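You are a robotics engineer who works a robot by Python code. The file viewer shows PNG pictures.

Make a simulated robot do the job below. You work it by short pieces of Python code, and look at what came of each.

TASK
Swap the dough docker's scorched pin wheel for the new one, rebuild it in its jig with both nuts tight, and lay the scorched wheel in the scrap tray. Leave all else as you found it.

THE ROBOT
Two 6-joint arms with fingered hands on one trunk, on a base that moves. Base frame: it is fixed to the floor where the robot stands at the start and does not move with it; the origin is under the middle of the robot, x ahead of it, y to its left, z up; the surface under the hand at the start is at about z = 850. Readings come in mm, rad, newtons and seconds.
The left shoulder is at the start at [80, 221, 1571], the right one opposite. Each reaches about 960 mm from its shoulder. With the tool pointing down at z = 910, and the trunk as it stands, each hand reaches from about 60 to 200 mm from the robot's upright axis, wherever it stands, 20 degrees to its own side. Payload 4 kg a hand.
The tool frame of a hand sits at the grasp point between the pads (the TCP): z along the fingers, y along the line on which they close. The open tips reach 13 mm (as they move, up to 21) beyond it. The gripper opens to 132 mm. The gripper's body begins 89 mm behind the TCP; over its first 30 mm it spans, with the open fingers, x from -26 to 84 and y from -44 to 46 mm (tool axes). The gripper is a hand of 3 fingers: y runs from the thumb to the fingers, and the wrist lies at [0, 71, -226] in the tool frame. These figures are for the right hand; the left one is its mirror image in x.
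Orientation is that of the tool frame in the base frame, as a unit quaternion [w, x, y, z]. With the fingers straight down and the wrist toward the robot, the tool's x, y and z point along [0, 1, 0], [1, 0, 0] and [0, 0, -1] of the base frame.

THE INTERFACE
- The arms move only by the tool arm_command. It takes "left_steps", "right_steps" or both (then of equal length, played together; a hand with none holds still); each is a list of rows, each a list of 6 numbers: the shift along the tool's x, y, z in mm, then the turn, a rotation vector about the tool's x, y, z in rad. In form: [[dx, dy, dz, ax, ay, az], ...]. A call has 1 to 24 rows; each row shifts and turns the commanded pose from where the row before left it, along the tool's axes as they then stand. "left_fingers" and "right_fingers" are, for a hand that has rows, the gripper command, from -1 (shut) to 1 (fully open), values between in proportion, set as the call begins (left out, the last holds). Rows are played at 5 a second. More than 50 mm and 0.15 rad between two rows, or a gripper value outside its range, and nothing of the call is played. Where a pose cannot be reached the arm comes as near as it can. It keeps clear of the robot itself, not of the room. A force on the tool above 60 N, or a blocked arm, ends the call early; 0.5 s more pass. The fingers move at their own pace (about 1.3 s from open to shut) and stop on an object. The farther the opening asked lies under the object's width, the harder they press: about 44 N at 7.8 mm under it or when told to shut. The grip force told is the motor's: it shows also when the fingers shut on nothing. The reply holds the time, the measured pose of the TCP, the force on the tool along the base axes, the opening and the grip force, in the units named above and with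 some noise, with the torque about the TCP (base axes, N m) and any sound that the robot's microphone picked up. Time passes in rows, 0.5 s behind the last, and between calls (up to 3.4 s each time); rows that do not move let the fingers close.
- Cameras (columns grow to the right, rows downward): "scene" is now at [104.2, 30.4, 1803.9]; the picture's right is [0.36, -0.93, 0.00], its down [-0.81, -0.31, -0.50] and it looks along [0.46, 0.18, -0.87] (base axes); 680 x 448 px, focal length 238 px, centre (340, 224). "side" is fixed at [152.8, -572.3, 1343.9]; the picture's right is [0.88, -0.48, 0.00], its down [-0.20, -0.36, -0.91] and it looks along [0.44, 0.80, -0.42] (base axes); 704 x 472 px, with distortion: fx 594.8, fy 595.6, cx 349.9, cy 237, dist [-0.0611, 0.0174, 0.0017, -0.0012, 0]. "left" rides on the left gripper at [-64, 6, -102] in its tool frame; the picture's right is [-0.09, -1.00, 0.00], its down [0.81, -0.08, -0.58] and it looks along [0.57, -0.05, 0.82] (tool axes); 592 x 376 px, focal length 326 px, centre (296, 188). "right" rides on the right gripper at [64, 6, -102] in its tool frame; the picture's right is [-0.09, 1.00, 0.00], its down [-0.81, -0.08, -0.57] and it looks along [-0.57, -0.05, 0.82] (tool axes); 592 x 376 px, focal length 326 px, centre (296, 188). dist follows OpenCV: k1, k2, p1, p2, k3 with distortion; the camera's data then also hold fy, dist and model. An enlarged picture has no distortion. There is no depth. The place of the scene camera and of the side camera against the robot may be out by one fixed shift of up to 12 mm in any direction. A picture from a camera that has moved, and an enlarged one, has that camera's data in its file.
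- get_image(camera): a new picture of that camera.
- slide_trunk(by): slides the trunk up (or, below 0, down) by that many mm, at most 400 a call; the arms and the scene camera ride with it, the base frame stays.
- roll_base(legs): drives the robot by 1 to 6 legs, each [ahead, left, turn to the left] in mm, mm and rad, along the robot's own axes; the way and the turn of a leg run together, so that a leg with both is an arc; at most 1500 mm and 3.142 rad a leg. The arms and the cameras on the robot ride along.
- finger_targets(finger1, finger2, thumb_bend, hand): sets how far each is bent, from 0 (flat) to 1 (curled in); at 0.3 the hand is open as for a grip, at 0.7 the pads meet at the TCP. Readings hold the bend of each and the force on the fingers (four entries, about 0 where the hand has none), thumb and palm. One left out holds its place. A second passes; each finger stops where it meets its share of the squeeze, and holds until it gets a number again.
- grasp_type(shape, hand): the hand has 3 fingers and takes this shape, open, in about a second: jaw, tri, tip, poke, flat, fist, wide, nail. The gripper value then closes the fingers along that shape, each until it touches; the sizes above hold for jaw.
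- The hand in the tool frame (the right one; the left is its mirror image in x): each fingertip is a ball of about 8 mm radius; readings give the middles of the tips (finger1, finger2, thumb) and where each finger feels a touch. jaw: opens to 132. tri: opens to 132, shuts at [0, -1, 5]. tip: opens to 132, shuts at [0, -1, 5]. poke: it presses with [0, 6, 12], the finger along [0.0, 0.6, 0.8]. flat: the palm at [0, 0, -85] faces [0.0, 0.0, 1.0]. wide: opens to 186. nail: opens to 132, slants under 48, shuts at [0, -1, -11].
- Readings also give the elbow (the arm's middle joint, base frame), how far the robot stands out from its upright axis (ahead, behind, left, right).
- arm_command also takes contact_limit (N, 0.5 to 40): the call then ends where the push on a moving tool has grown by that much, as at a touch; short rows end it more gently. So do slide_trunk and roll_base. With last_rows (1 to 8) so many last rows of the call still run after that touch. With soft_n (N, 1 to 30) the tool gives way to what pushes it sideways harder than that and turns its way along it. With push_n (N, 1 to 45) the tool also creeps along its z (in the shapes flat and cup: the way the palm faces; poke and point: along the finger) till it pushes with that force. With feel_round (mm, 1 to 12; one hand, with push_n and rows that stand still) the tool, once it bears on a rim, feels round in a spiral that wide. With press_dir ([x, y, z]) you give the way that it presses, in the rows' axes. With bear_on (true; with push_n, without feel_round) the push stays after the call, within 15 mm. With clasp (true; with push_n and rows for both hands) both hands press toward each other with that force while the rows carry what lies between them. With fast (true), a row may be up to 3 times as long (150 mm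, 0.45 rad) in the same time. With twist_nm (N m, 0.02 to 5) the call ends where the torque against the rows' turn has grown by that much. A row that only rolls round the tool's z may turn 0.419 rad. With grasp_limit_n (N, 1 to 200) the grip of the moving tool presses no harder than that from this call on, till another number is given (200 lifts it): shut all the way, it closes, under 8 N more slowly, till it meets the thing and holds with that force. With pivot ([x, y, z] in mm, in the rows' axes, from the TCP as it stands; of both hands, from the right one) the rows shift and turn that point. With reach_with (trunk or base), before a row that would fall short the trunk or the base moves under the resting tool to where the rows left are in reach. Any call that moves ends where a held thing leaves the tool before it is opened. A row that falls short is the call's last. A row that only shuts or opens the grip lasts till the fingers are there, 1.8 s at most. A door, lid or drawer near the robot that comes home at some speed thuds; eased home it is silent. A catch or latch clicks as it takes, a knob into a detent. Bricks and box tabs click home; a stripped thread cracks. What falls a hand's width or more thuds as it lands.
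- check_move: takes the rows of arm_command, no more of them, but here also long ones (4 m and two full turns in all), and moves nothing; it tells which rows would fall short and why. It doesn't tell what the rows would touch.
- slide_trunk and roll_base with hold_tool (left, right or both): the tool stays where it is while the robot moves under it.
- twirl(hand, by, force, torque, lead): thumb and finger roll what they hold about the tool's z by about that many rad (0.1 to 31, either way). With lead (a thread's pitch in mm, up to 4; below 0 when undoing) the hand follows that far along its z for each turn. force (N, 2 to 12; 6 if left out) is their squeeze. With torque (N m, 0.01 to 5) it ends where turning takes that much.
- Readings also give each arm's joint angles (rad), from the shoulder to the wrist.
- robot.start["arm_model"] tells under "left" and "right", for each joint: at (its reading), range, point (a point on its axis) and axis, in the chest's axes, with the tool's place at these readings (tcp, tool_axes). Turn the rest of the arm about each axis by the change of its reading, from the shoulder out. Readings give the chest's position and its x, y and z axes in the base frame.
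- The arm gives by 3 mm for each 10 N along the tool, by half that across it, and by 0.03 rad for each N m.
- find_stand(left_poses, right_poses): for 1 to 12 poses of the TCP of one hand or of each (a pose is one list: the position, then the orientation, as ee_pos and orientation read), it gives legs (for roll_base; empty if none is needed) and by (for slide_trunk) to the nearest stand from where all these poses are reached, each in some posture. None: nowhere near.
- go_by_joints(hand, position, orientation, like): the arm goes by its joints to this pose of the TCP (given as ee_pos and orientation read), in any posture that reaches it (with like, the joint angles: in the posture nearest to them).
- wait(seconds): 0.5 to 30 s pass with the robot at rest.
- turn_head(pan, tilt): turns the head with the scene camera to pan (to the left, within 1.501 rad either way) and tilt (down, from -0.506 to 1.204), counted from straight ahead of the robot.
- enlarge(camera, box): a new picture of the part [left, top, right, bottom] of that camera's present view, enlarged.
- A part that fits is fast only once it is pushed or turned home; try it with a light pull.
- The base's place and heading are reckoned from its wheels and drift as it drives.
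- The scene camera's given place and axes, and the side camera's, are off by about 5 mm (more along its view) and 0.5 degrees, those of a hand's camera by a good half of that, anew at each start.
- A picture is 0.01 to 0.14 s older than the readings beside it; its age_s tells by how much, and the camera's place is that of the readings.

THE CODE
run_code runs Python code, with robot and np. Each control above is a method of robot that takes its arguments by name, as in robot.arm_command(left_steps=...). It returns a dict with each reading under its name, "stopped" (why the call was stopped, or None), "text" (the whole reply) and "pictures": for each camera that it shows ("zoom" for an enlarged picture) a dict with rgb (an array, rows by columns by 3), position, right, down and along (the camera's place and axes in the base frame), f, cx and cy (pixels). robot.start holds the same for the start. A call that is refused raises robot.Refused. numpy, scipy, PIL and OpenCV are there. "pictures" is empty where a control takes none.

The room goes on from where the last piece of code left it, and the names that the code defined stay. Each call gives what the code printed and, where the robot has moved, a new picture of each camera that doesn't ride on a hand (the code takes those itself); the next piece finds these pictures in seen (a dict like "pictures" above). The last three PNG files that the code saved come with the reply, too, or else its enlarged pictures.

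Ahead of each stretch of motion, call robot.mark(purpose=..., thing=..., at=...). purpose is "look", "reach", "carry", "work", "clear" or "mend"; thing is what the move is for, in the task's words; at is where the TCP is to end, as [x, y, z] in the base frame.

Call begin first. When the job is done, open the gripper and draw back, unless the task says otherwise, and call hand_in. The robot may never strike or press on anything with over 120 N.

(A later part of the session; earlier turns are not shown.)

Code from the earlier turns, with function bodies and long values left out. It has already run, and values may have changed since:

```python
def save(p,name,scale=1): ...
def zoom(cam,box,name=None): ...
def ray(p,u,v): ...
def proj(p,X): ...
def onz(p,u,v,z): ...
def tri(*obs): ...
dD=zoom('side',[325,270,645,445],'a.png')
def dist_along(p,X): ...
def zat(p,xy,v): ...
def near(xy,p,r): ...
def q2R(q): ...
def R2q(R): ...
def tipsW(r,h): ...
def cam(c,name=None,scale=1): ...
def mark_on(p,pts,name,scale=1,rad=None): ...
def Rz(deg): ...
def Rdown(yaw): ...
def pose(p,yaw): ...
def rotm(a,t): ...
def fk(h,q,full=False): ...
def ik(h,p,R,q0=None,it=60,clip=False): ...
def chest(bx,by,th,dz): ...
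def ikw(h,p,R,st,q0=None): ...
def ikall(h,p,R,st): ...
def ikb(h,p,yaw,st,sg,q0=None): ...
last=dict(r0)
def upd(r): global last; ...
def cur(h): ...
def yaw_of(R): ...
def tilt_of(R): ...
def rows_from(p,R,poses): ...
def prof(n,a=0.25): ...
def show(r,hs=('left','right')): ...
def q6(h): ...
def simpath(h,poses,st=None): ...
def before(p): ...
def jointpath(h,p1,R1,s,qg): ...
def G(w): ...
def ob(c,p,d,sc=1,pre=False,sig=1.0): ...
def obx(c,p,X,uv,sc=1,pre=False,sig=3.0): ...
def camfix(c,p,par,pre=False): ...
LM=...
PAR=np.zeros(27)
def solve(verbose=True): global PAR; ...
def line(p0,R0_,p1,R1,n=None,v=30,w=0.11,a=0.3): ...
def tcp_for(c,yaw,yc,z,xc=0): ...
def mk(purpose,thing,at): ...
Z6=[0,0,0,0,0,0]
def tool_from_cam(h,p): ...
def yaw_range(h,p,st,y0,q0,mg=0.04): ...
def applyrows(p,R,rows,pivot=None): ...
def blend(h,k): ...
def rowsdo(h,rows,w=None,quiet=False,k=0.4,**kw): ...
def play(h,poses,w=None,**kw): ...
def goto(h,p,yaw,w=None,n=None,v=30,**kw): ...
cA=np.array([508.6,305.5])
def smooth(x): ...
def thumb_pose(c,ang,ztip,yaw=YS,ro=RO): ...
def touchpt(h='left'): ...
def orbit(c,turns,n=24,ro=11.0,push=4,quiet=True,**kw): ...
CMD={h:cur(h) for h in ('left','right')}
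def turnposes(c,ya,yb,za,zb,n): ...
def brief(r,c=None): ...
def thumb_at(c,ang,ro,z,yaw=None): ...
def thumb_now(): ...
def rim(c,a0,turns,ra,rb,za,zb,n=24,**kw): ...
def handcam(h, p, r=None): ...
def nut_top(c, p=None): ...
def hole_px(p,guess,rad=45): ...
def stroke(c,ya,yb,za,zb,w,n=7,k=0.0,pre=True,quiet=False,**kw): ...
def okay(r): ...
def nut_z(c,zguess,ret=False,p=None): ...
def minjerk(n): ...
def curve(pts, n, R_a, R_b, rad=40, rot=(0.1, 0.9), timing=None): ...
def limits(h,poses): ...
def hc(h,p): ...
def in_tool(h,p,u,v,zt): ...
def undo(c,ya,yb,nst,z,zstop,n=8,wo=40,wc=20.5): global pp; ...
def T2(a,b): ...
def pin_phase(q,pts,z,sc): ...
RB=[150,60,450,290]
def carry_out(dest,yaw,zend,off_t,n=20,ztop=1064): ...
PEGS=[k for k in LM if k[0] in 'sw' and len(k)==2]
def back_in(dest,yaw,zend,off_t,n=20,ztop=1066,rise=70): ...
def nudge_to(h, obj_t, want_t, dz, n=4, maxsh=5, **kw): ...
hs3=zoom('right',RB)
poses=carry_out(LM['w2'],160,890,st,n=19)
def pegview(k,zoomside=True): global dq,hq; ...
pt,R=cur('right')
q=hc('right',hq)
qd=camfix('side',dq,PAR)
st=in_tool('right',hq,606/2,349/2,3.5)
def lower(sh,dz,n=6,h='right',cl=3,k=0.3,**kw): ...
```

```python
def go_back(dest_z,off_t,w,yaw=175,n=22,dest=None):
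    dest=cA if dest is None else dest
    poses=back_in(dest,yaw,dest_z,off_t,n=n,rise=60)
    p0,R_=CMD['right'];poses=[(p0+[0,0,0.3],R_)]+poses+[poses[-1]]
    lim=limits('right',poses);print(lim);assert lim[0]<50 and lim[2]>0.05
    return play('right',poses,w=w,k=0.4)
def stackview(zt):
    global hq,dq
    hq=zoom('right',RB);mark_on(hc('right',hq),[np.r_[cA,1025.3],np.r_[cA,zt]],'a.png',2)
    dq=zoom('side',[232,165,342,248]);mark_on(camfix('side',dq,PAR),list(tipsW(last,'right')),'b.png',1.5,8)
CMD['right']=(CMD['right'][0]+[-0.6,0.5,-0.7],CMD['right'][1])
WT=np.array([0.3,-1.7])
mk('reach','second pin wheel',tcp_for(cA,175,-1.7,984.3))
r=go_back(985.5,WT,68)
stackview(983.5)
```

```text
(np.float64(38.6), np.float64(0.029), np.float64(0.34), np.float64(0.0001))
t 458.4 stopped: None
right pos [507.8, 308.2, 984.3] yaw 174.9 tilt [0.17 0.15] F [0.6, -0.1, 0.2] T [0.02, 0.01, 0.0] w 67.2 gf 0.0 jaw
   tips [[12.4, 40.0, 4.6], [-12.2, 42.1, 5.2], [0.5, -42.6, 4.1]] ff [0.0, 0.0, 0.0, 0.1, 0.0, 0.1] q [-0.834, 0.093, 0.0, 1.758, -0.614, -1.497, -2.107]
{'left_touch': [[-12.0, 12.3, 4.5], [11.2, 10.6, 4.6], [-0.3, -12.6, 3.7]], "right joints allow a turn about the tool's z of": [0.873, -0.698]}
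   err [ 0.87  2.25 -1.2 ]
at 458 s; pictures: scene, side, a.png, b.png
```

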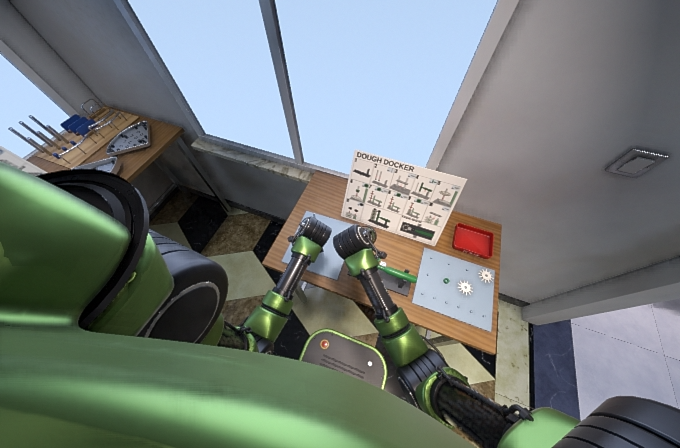

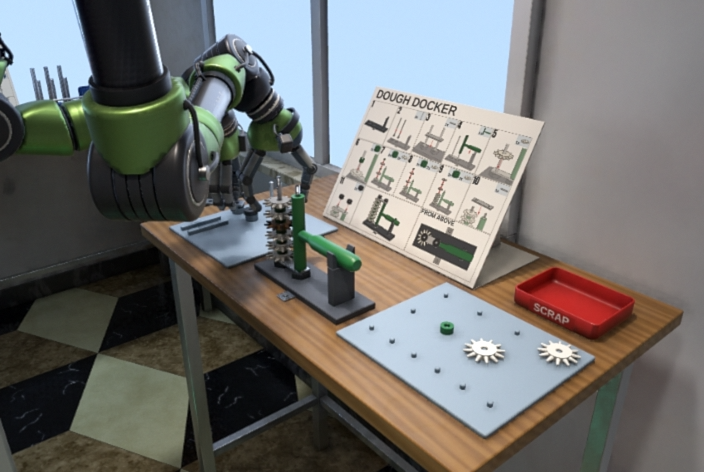

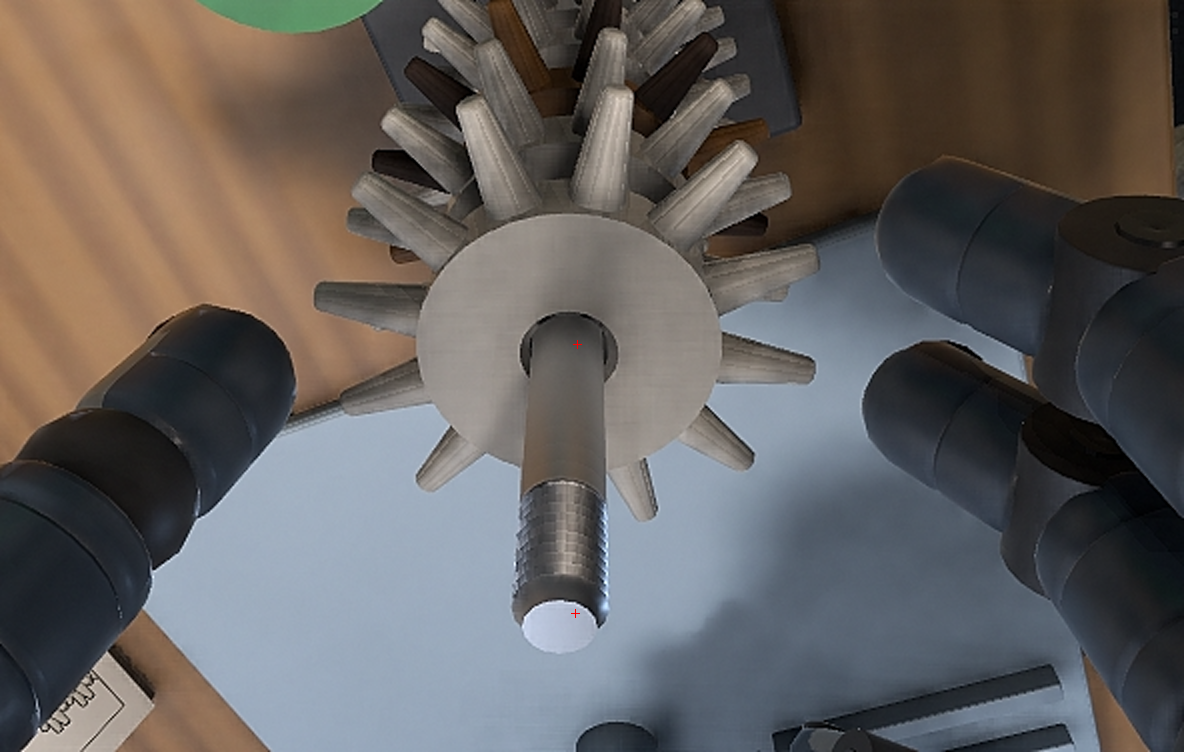

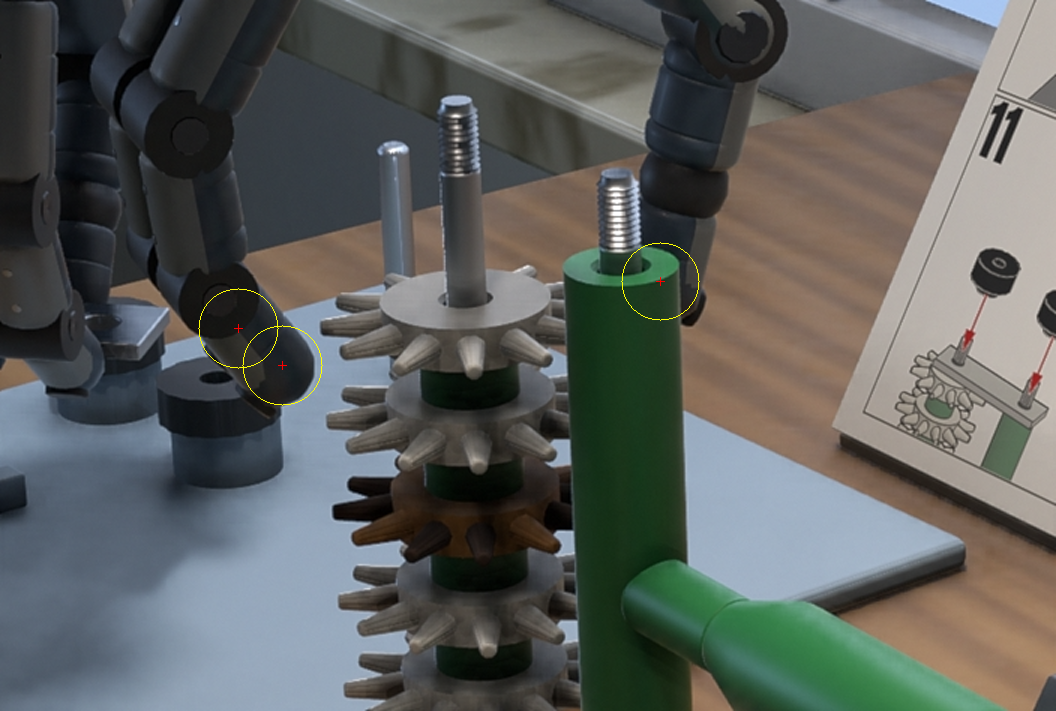

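```python
def grip_lift(thing,zup,force=8,n=11):
    r=rowsdo('right',[Z6]*2,w=0,grasp_limit_n=force,k=0.1)
    ff=r['right_finger forces'];assert min(ff[0],ff[1])>0.8 and ff[4]>2,'grip'
    global hg
    hg=zoom('right',RB)
    p0,R_=CMD['right']
    return play('right',line(p0,R_,np.r_[p0[:2],zup],R_,n=n,a=0.35),k=0.3,contact_limit=4)
def topview():
    global hq,dq
    hq=zoom('right',RB);save(hq,'a.png',2)
    dq=zoom('side',[235,140,345,248]);save(dq,'b.png',1.5)
mk('carry','second pin wheel',np.r_[LM['w2'][:2],879])
r=grip_lift('w6',1046)
topview()
```

```text
t 460.0 stopped: None
right pos [507.7, 308.1, 984.3] yaw 174.9 tilt [0.17 0.15] F [0.3, -0.3, -1.0] T [0.02, 0.0, 0.0] w 44.7 gf 7.8 jaw
   tips [[12.0, 32.7, 4.9], [-11.9, 27.8, 5.0], [0.2, -29.2, 3.0]] ff [4.1, 2.2, 0.0, 0.0, 8.2, 0.1] q [-0.834, 0.093, 0.0, 1.758, -0.614, -1.497, -2.107]
{'left_mean force': [-0.02, -0.05, -0.59], 'left_touch': [[-12.0, 12.2, 3.9], [11.5, 11.6, 4.7], [0.3, -12.7, 3.7]], 'right_mean force': [0.04, -0.15, -0.13], 'right_touch': [[10.5, 26.8, 4.6], [-14.3, 22.8, 4.8], [0.7, -26.8, 3.1]], "right joints allow a turn about the tool's z of": [0.873, -0.698]}
   err [ 0.42  1.25 -0.72]
t 463.4 stopped: None
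right pos [507.3, 307.6, 1045.6] yaw 174.9 tilt [0.25 0.07] F [-0.6, 0.6, -0.8] T [0.0, -0.03, 0.03] w 44.3 gf 7.9 jaw
   tips [[12.0, 32.7, 4.9], [-11.3, 27.6, 5.7], [0.2, -29.2, 3.0]] ff [4.7, 2.3, 0.0, 0.0, 9.4, 0.0] q [-0.836, 0.133, 0.0, 1.89, -0.616, -1.641, -2.206]
{'left_touch': [[-12.4, 11.9, 3.8], [11.1, 11.2, 5.0], [0.4, -12.7, 3.8]], 'right_touch': [[10.4, 26.9, 5.1], [-14.2, 22.9, 5.6], [0.2, -27.2, 2.7]], "right joints allow a turn about the tool's z of": [0.524, -0.698]}
   err [-0.02  0.63 -0.4 ]
at 463 s; pictures: scene, side, a.png, b.png
```

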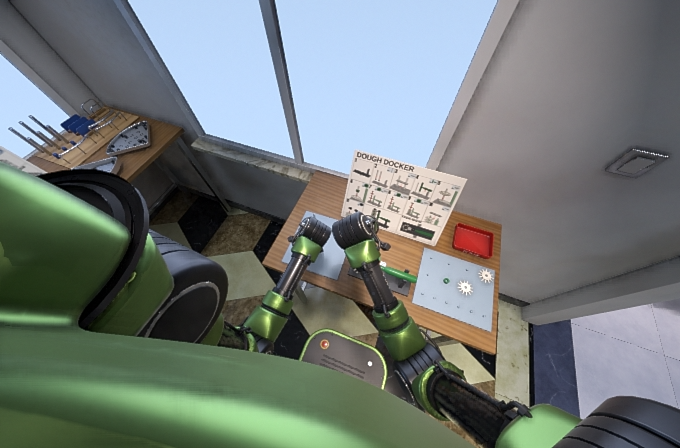

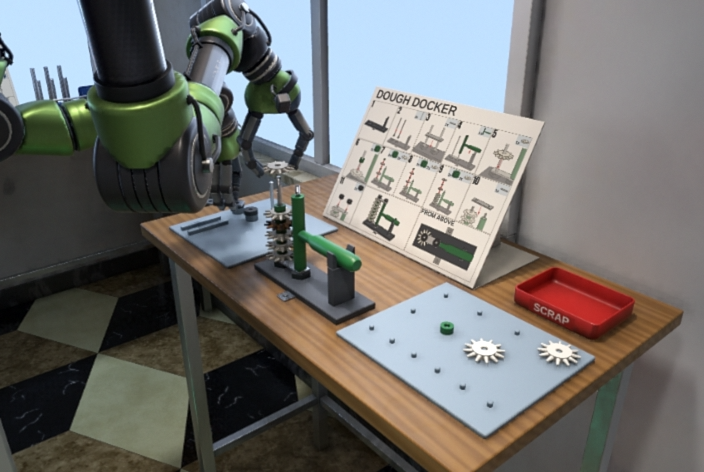

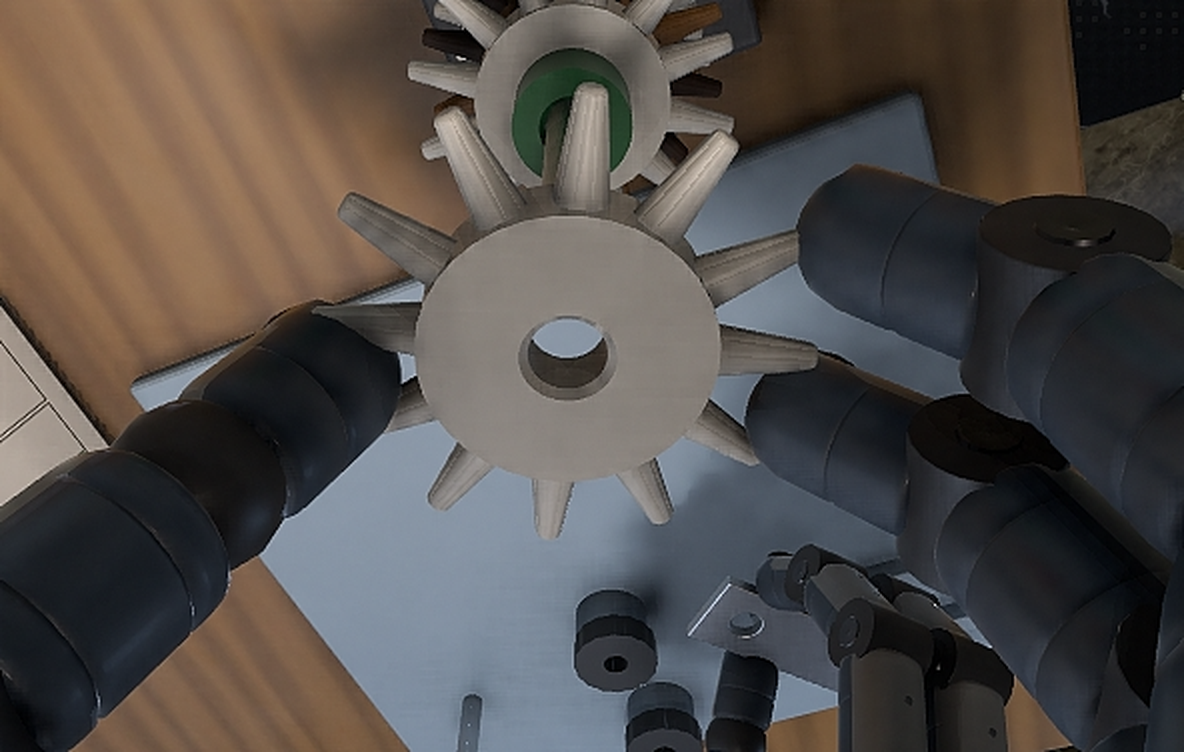

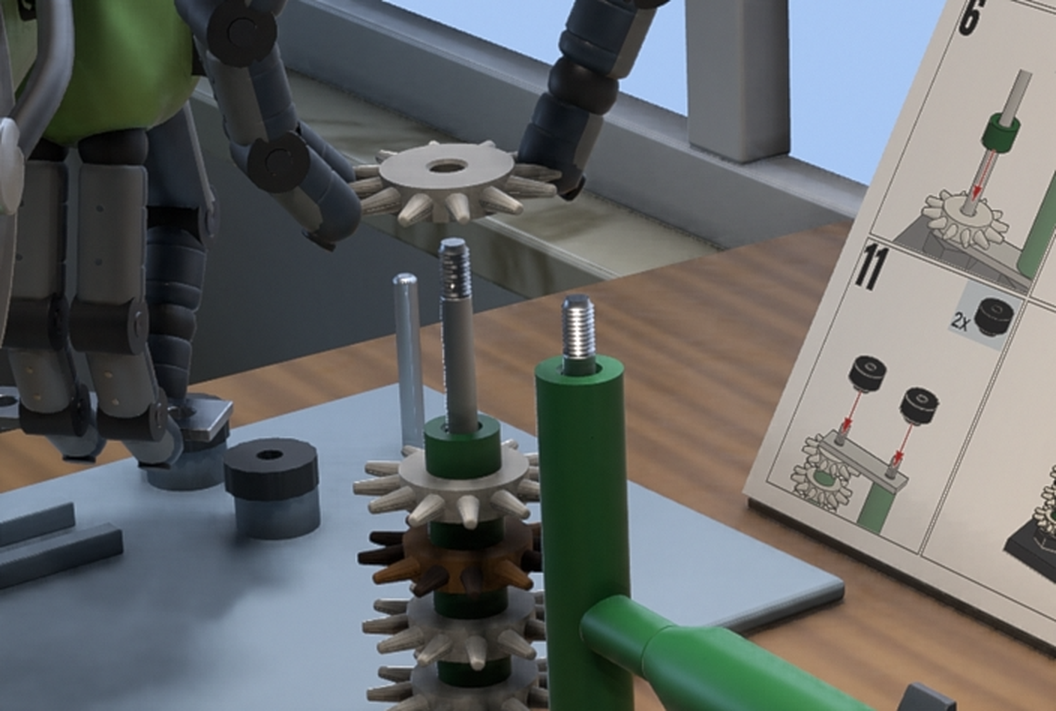

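```python
wt=in_tool('right',hq,568/2,357/2,0.6);print(wt)
poses=carry_out(LM['w2']+[-0.3,0,0],160,886,wt,n=20)
print(limits('right',poses))
r=play('right',poses,k=0.3)
pegview('w2')
pt,R=cur('right');print(pt+R@wt-LM['w2'])
```

```text
[ 0.98 -2.19  0.6 ]
(np.float64(36.4), np.float64(0.031), np.float64(0.34), np.float64(0.0001))
t 467.7 stopped: None
right pos [631.6, -6.5, 887.5] yaw 160.0 tilt [ 0.04 -0.25] F [-0.4, 0.1, -0.4] T [0.01, 0.06, 0.0] w 44.3 gf 7.7 jaw
   tips [[12.8, 32.1, 4.9], [-11.3, 27.6, 5.7], [0.2, -29.2, 3.0]] ff [4.4, 2.2, 0.1, 0.0, 10.3, 0.0] q [0.024, -0.079, 0.0, 1.663, -0.386, -0.983, -2.525]
{'left_touch': [[-11.7, 12.5, 4.0], [11.2, 10.6, 5.0], [-0.3, -11.9, 3.4]], 'right_touch': [[10.7, 27.2, 5.6], [-13.9, 23.0, 4.9], [0.6, -26.6, 3.3]], "right joints allow a turn about the tool's z of": [1.745, -0.175]}
   err [-0.32 -0.56  1.5 ]
[-0.61 -0.56 23.8 ]
at 468 s; pictures: scene, side, a.png, b.png
```

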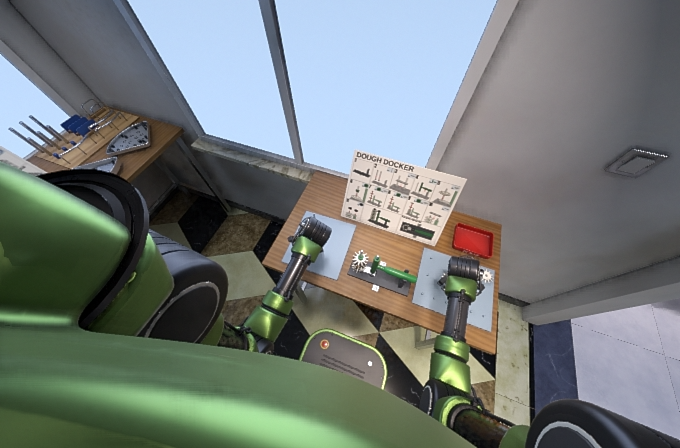

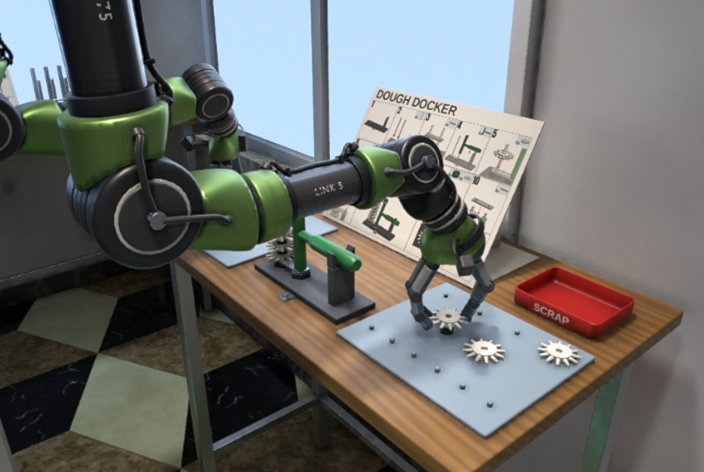

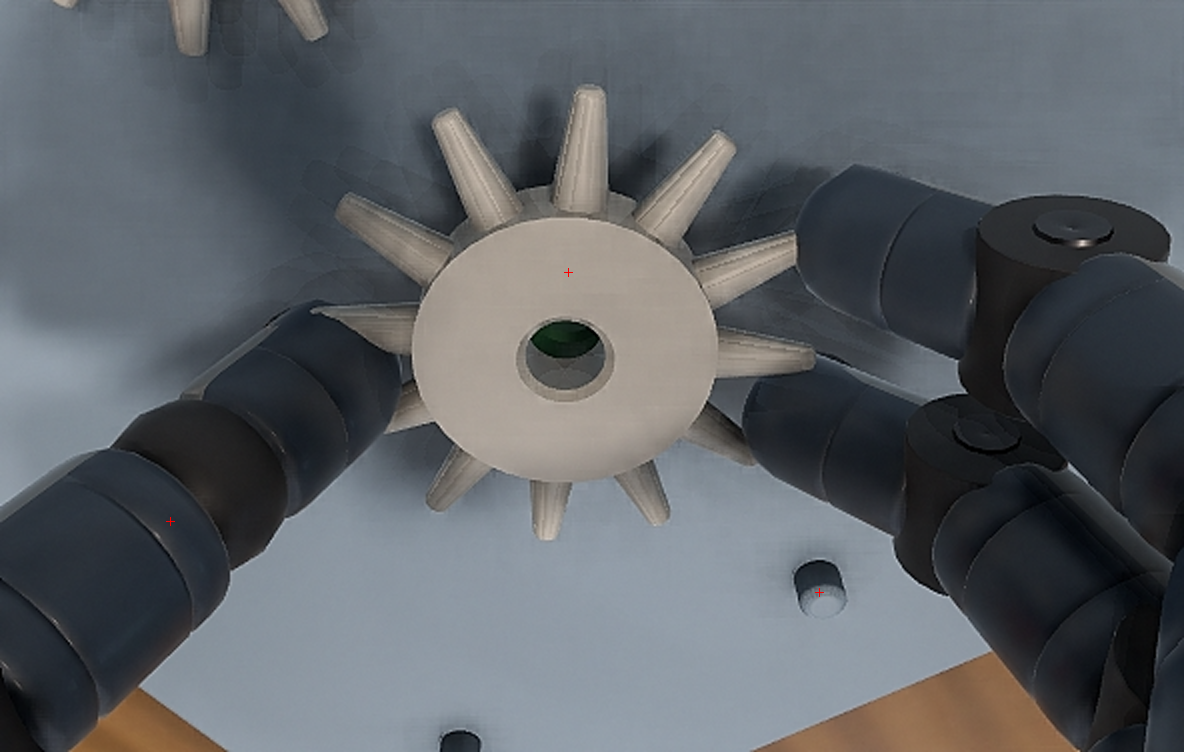

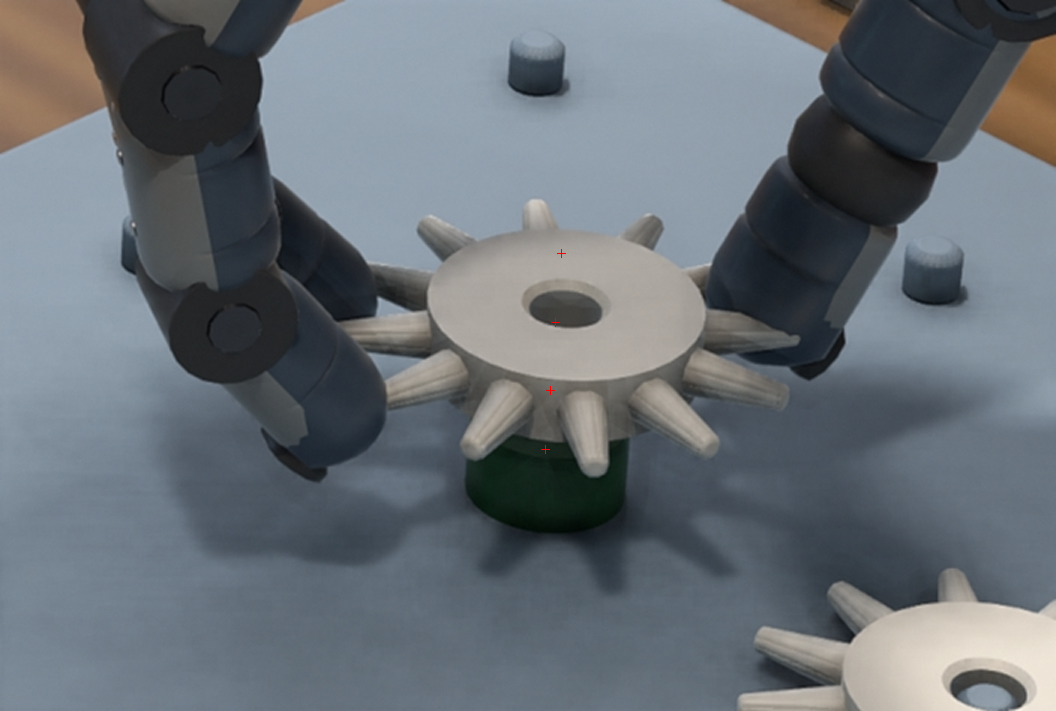

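```python
r=lower([-0.5,0.5],-10.5,n=5)
d1=zoom('side',[405,290,495,350])
r=rowsdo('right',[Z6],w=52,k=0.2)
pegview('w2')
```

```text
t 469.4 stopped: stopped in row 5 (right hand): the force on the tool changed by as much as was asked; the commanded pose now lies on the row's line, as far along as the tool got
right pos [630.7, -5.3, 878.4] yaw 160.0 tilt [ 0.04 -0.25] F [-0.4, 0.3, 1.5] T [0.03, 0.0, -0.02] w 44.3 gf 8.0 jaw
   tips [[12.8, 32.1, 4.9], [-11.3, 27.6, 5.7], [-0.4, -29.0, 3.1]] ff [4.9, 2.5, 0.0, 0.0, 10.7, 0.0] q [0.021, -0.077, 0.0, 1.635, -0.394, -0.96, -2.508]
{'left_touch': [[-12.1, 12.1, 3.8], [11.2, 11.7, 4.9], [-0.5, -12.0, 4.4]], 'right_touch': [[9.8, 27.0, 4.5], [-13.3, 23.3, 4.3], [-1.0, -27.7, 3.7]], "right joints allow a turn about the tool's z of": [1.92, -0.349], 'stopped in row 5 (right hand)': "the force on the tool changed by as much as was asked; the commanded pose now lies on the row's line, as far along as the tool got"}
   err [-0.62  0.31  2.45]
t 470.9 stopped: None
right pos [630.6, -5.4, 878.3] yaw 160.0 tilt [ 0.04 -0.25] F [1.1, 0.2, -0.2] T [-0.04, -0.01, -0.01] w 53.2 gf 0.0 jaw
   tips [[11.7, 32.9, 5.2], [-11.3, 34.0, 5.1], [-0.4, -35.3, 3.8]] ff [0.0, 0.0, 0.0, 0.0, 4.0, 0.0] q [0.021, -0.077, 0.0, 1.635, -0.394, -0.958, -2.508]
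{'left_mean force': [0.09, -0.1, -0.58], 'left_touch': [[-11.8, 11.6, 2.9], [11.7, 10.5, 4.6], [-0.2, -12.3, 4.3]], 'right_mean force': [-0.01, 0.12, 0.16], 'right_touch': [None, None, [0.4, -33.7, 3.4]], "right joints allow a turn about the tool's z of": [1.92, -0.349]}
   err [-0.1 -0.1 -0.1]
at 471 s; pictures: scene, side, a.png, b.png
```

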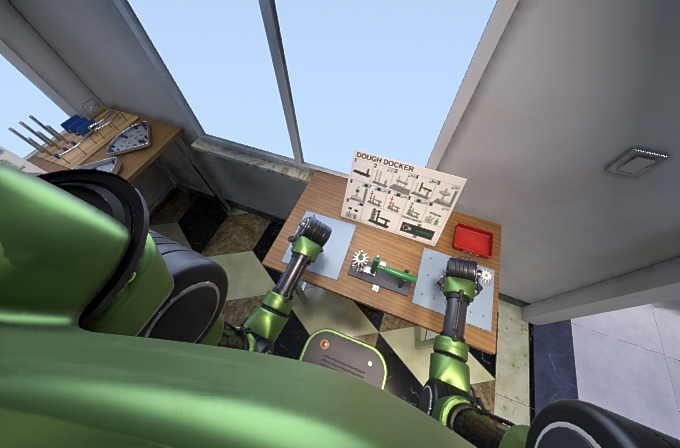

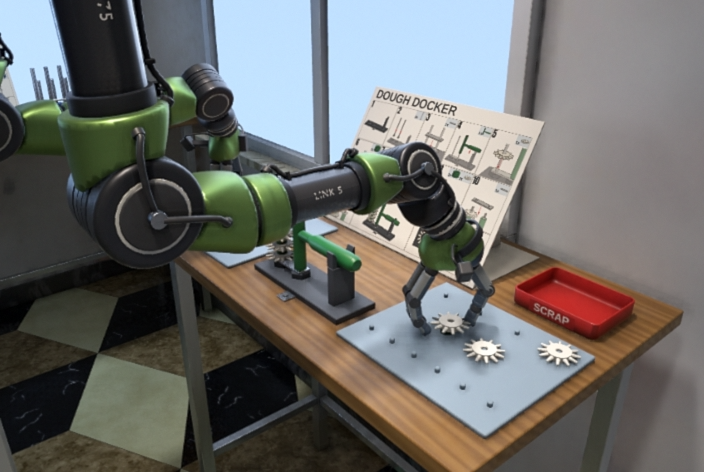

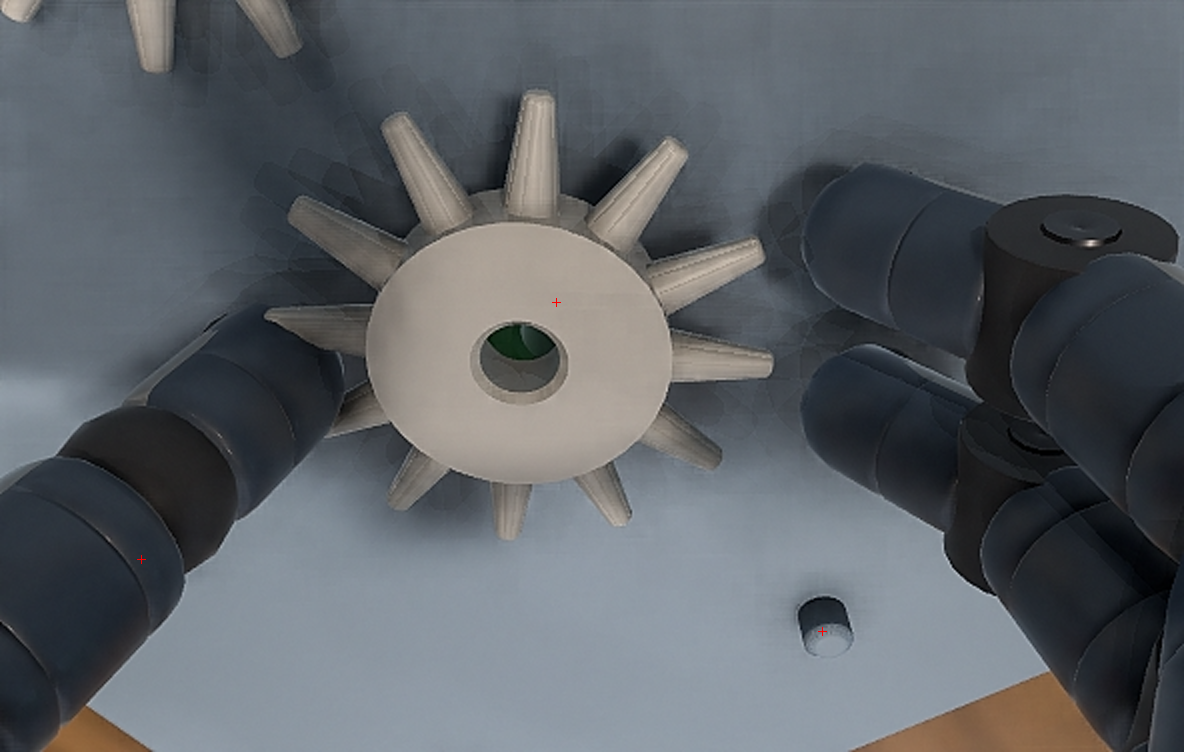

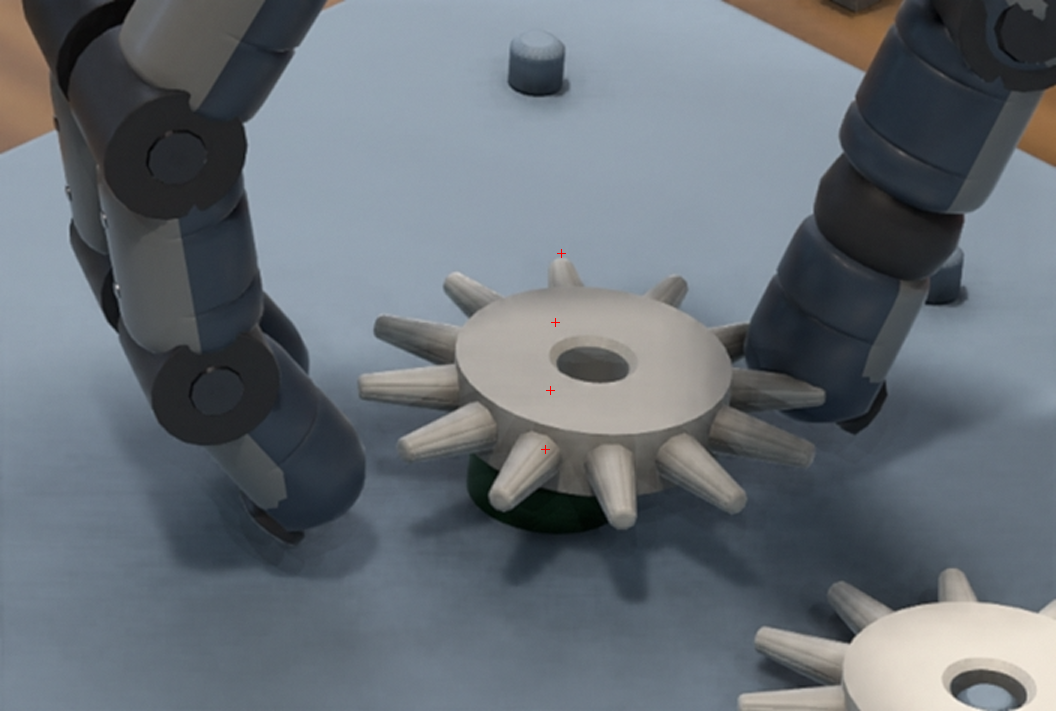

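```python
r=upd(robot.wait(seconds=1.5));show(r,('right',))
pegview('w2')
```

```text
t 472.4 stopped: None
right pos [630.6, -5.4, 878.3] yaw 160.0 tilt [ 0.04 -0.25] F [-0.1, -0.6, -0.1] T [0.01, -0.01, 0.02] w 50.5 gf 0.1 jaw
   tips [[11.7, 32.9, 5.2], [-11.3, 34.0, 5.1], [0.0, -34.3, 5.2]] ff [0.1, 0.1, 0.1, 0.1, 4.1, 0.0] q [0.021, -0.077, 0.0, 1.635, -0.394, -0.958, -2.508]
{'left_mean force': [0.15, -0.2, -0.72], 'left_touch': [[-11.4, 11.7, 3.6], [10.7, 10.9, 4.9], [-0.1, -11.8, 3.7]], 'right_mean force': [-0.12, -0.17, -0.05], 'right_touch': [None, None, [0.1, -33.2, 5.5]]}
at 473 s; pictures: scene, side, a.png, b.png
```

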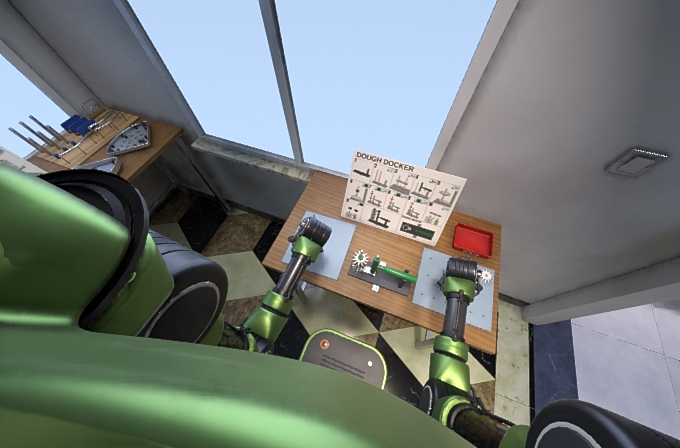

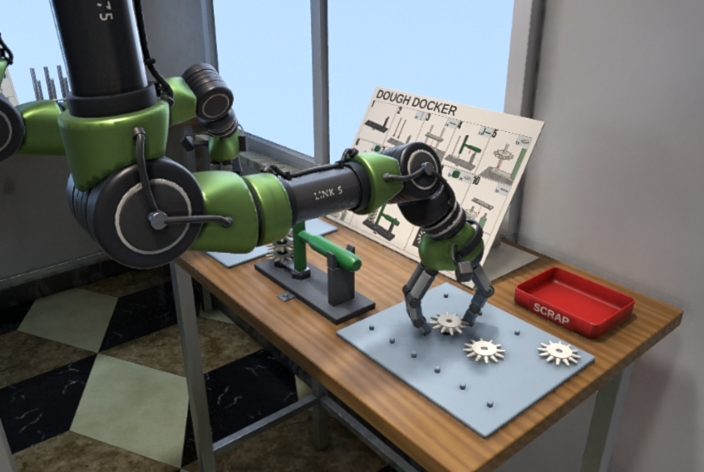

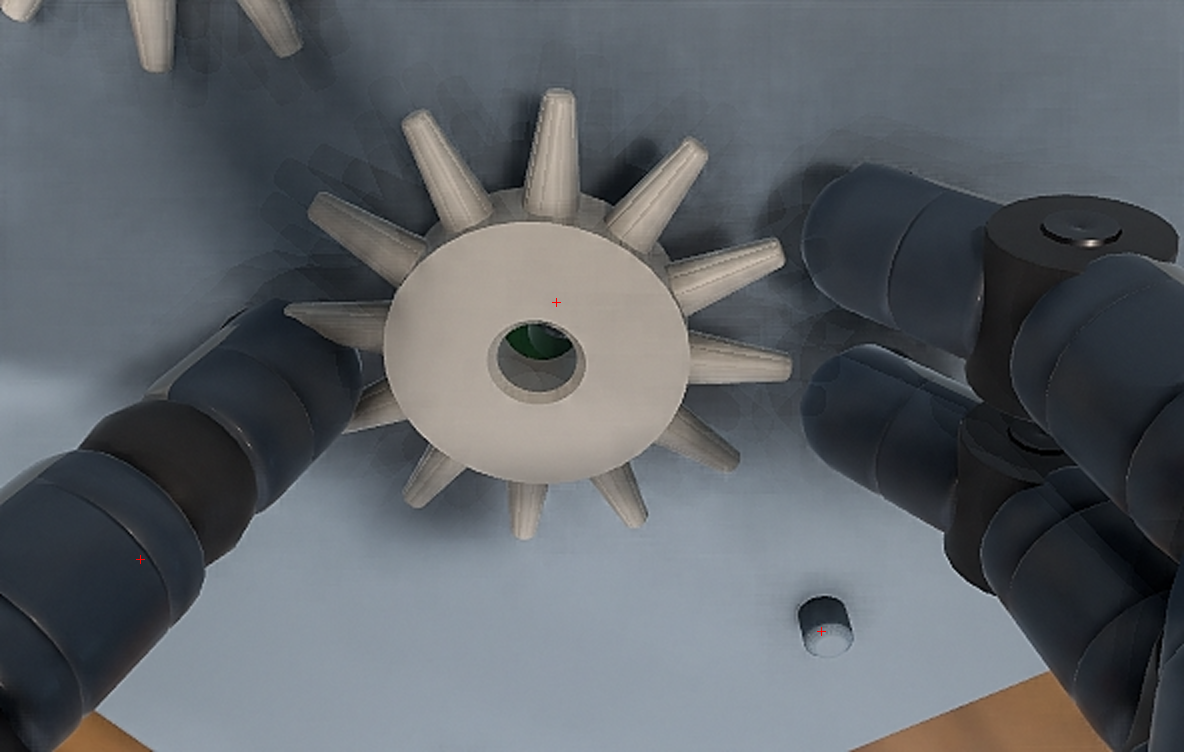

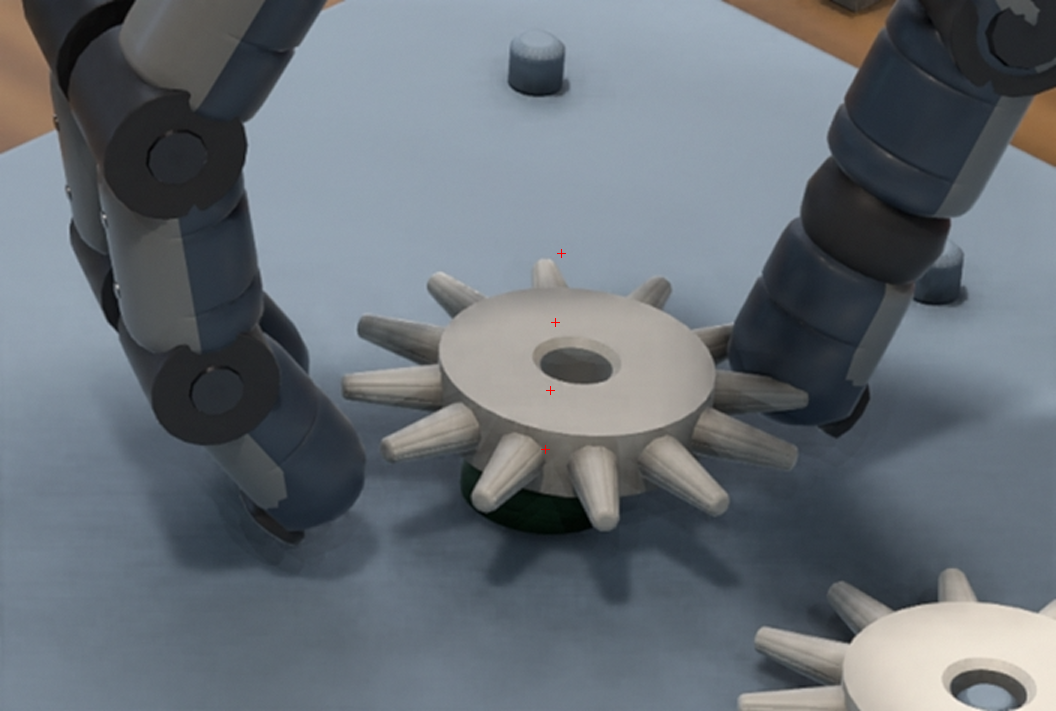

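```python
mk('mend','second pin wheel',np.r_[LM['w1'][:2],873])
r=rowsdo('right',[Z6],w=0,grasp_limit_n=4,k=0.2)
p0,R_=CMD['right'];wt=np.array([0.9,-3.0,0.6]);pe=tcp_for(LM['w1'],160,wt[1],884,xc=wt[0])
poses=curve([p0,p0+[0,0,14],pe+[0,0,8],pe],10,R_,Rdown(160),rad=[(10,20),(20,7)])
r=play('right',poses+[poses[-1]],k=0.3)
pegview('w1')
```

```text
t 474.5 stopped: None
right pos [630.8, -6.8, 876.4] yaw 160.0 tilt [ 0.04 -0.25] F [0.6, 0.3, -0.1] T [-0.03, -0.01, 0.01] w 37.0 gf 0.0 jaw
   tips [[12.5, 36.3, 6.1], [-12.0, 30.8, 5.8], [0.2, -21.9, 5.1]] ff [0.2, 0.3, 0.1, 0.0, 5.3, 0.0] q [0.019, -0.079, 0.0, 1.632, -0.398, -0.956, -2.505]
{'left_mean force': [-0.21, 0.05, -0.43], 'left_touch': [[-12.0, 11.6, 3.9], [10.7, 11.0, 4.9], [-0.1, -12.3, 4.3]], 'right_mean force': [0.19, -0.1, 1.05], 'right_touch': [None, None, [-0.2, -20.6, 4.5]], "right joints allow a turn about the tool's z of": [1.92, -0.349]}
   err [ 0.12 -1.48 -1.98]
t 477.0 stopped: None
right pos [620.5, 63.1, 883.6] yaw 160.0 tilt [0. 0.] F [0.2, -0.2, 0.7] T [-0.03, 0.0, -0.01] w 29.7 gf 3.8 jaw
   tips [[12.5, 31.9, 3.9], [-12.6, 26.8, 4.7], [0.4, -13.6, 3.3]] ff [0.9, 1.5, 0.0, 0.1, 6.2, 0.0] q [-0.176, -0.059, 0.0, 1.634, -0.494, -1.061, -2.309]
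{'left_touch': [[-11.8, 12.0, 4.3], [10.4, 10.8, 5.2], [-0.1, -12.0, 4.0]], 'right_touch': [[12.2, 41.1, -15.6], [-12.6, 37.0, -15.2], [-0.4, -11.6, 1.8]], "right joints allow a turn about the tool's z of": [1.571, -0.349]}
   err [ 1.49 -0.62 -0.4 ]
at 477 s; pictures: scene, side, a.png, b.png
```

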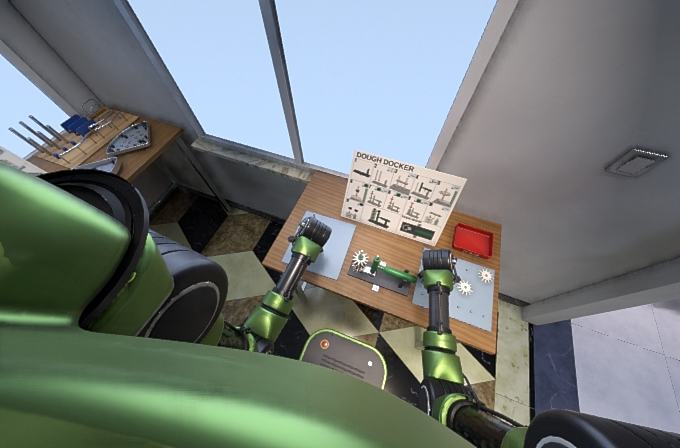

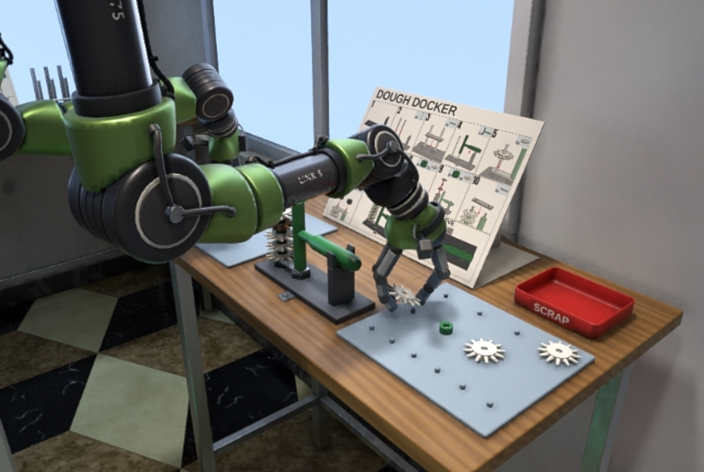

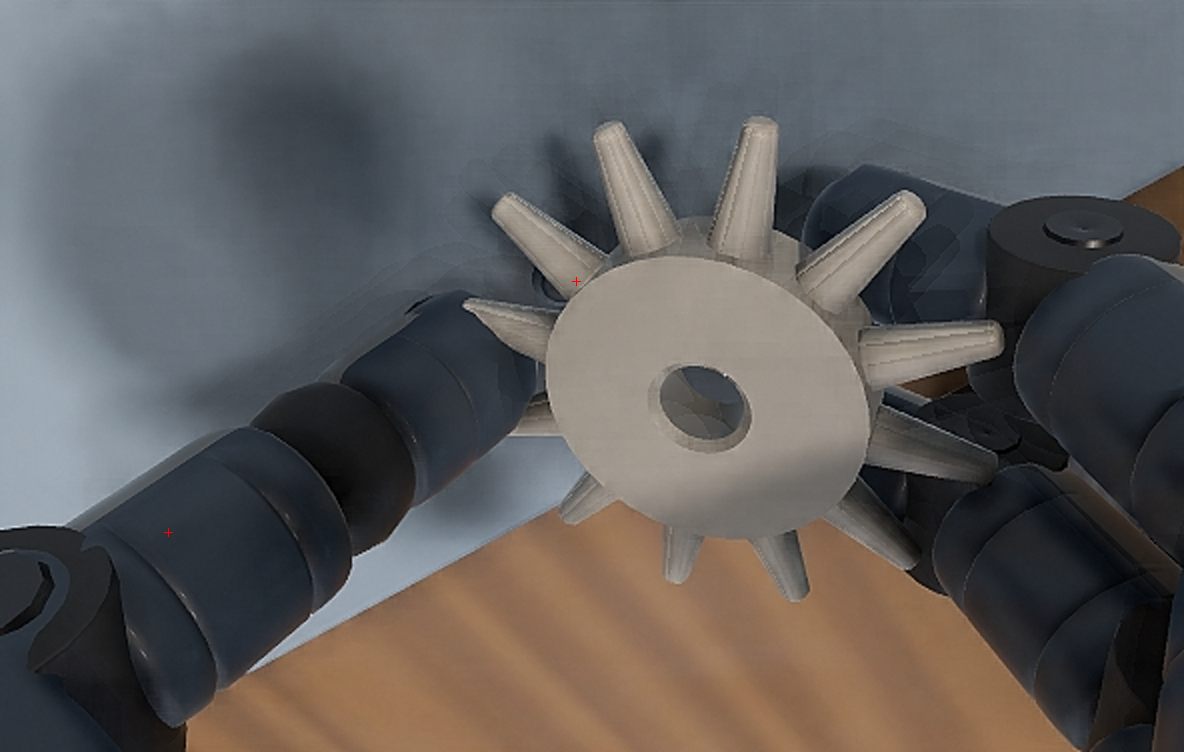

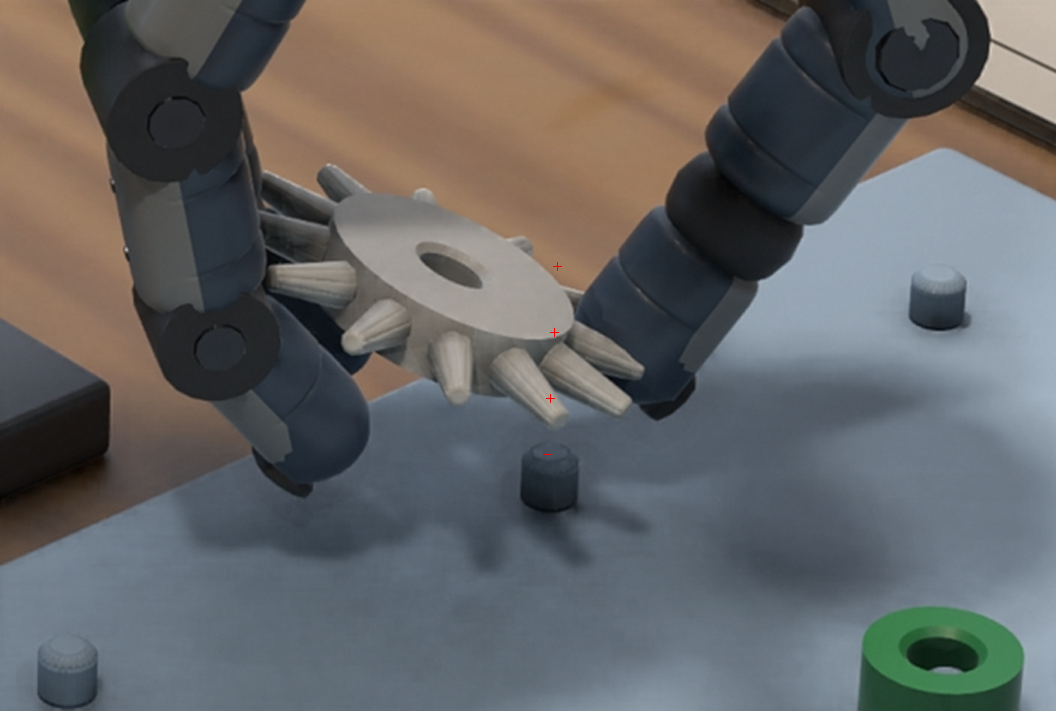

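```python
mk('mend','second pin wheel',np.r_[LM['w1'][:2],873])
r=rowsdo('right',[Z6,Z6,Z6],w=56,k=0.2)
pegview('w1')
```

```text
t 478.3 stopped: None
right pos [620.5, 63.2, 883.6] yaw 160.0 tilt [0. 0.] F [-0.3, -0.6, 0.6] T [0.04, 0.02, 0.01] w 56.5 gf 0.0 jaw
   tips [[11.7, 35.9, 5.0], [-11.4, 36.4, 5.2], [0.3, -38.0, 4.2]] ff [0.1, 0.0, 0.0, 0.0, 0.1, 0.0] q [-0.176, -0.059, 0.0, 1.634, -0.494, -1.061, -2.309]
{'left_mean force': [0.0, 0.16, -0.56], 'left_touch': [[-11.4, 12.3, 3.3], [12.1, 11.2, 4.6], [0.2, -12.8, 3.9]], 'right_mean force': [0.15, -0.02, 0.16], "right joints allow a turn about the tool's z of": [1.571, -0.349]}
   err [ 1.04 -0.33 -0.28]
at 478 s; pictures: scene, side, a.png, b.png
```

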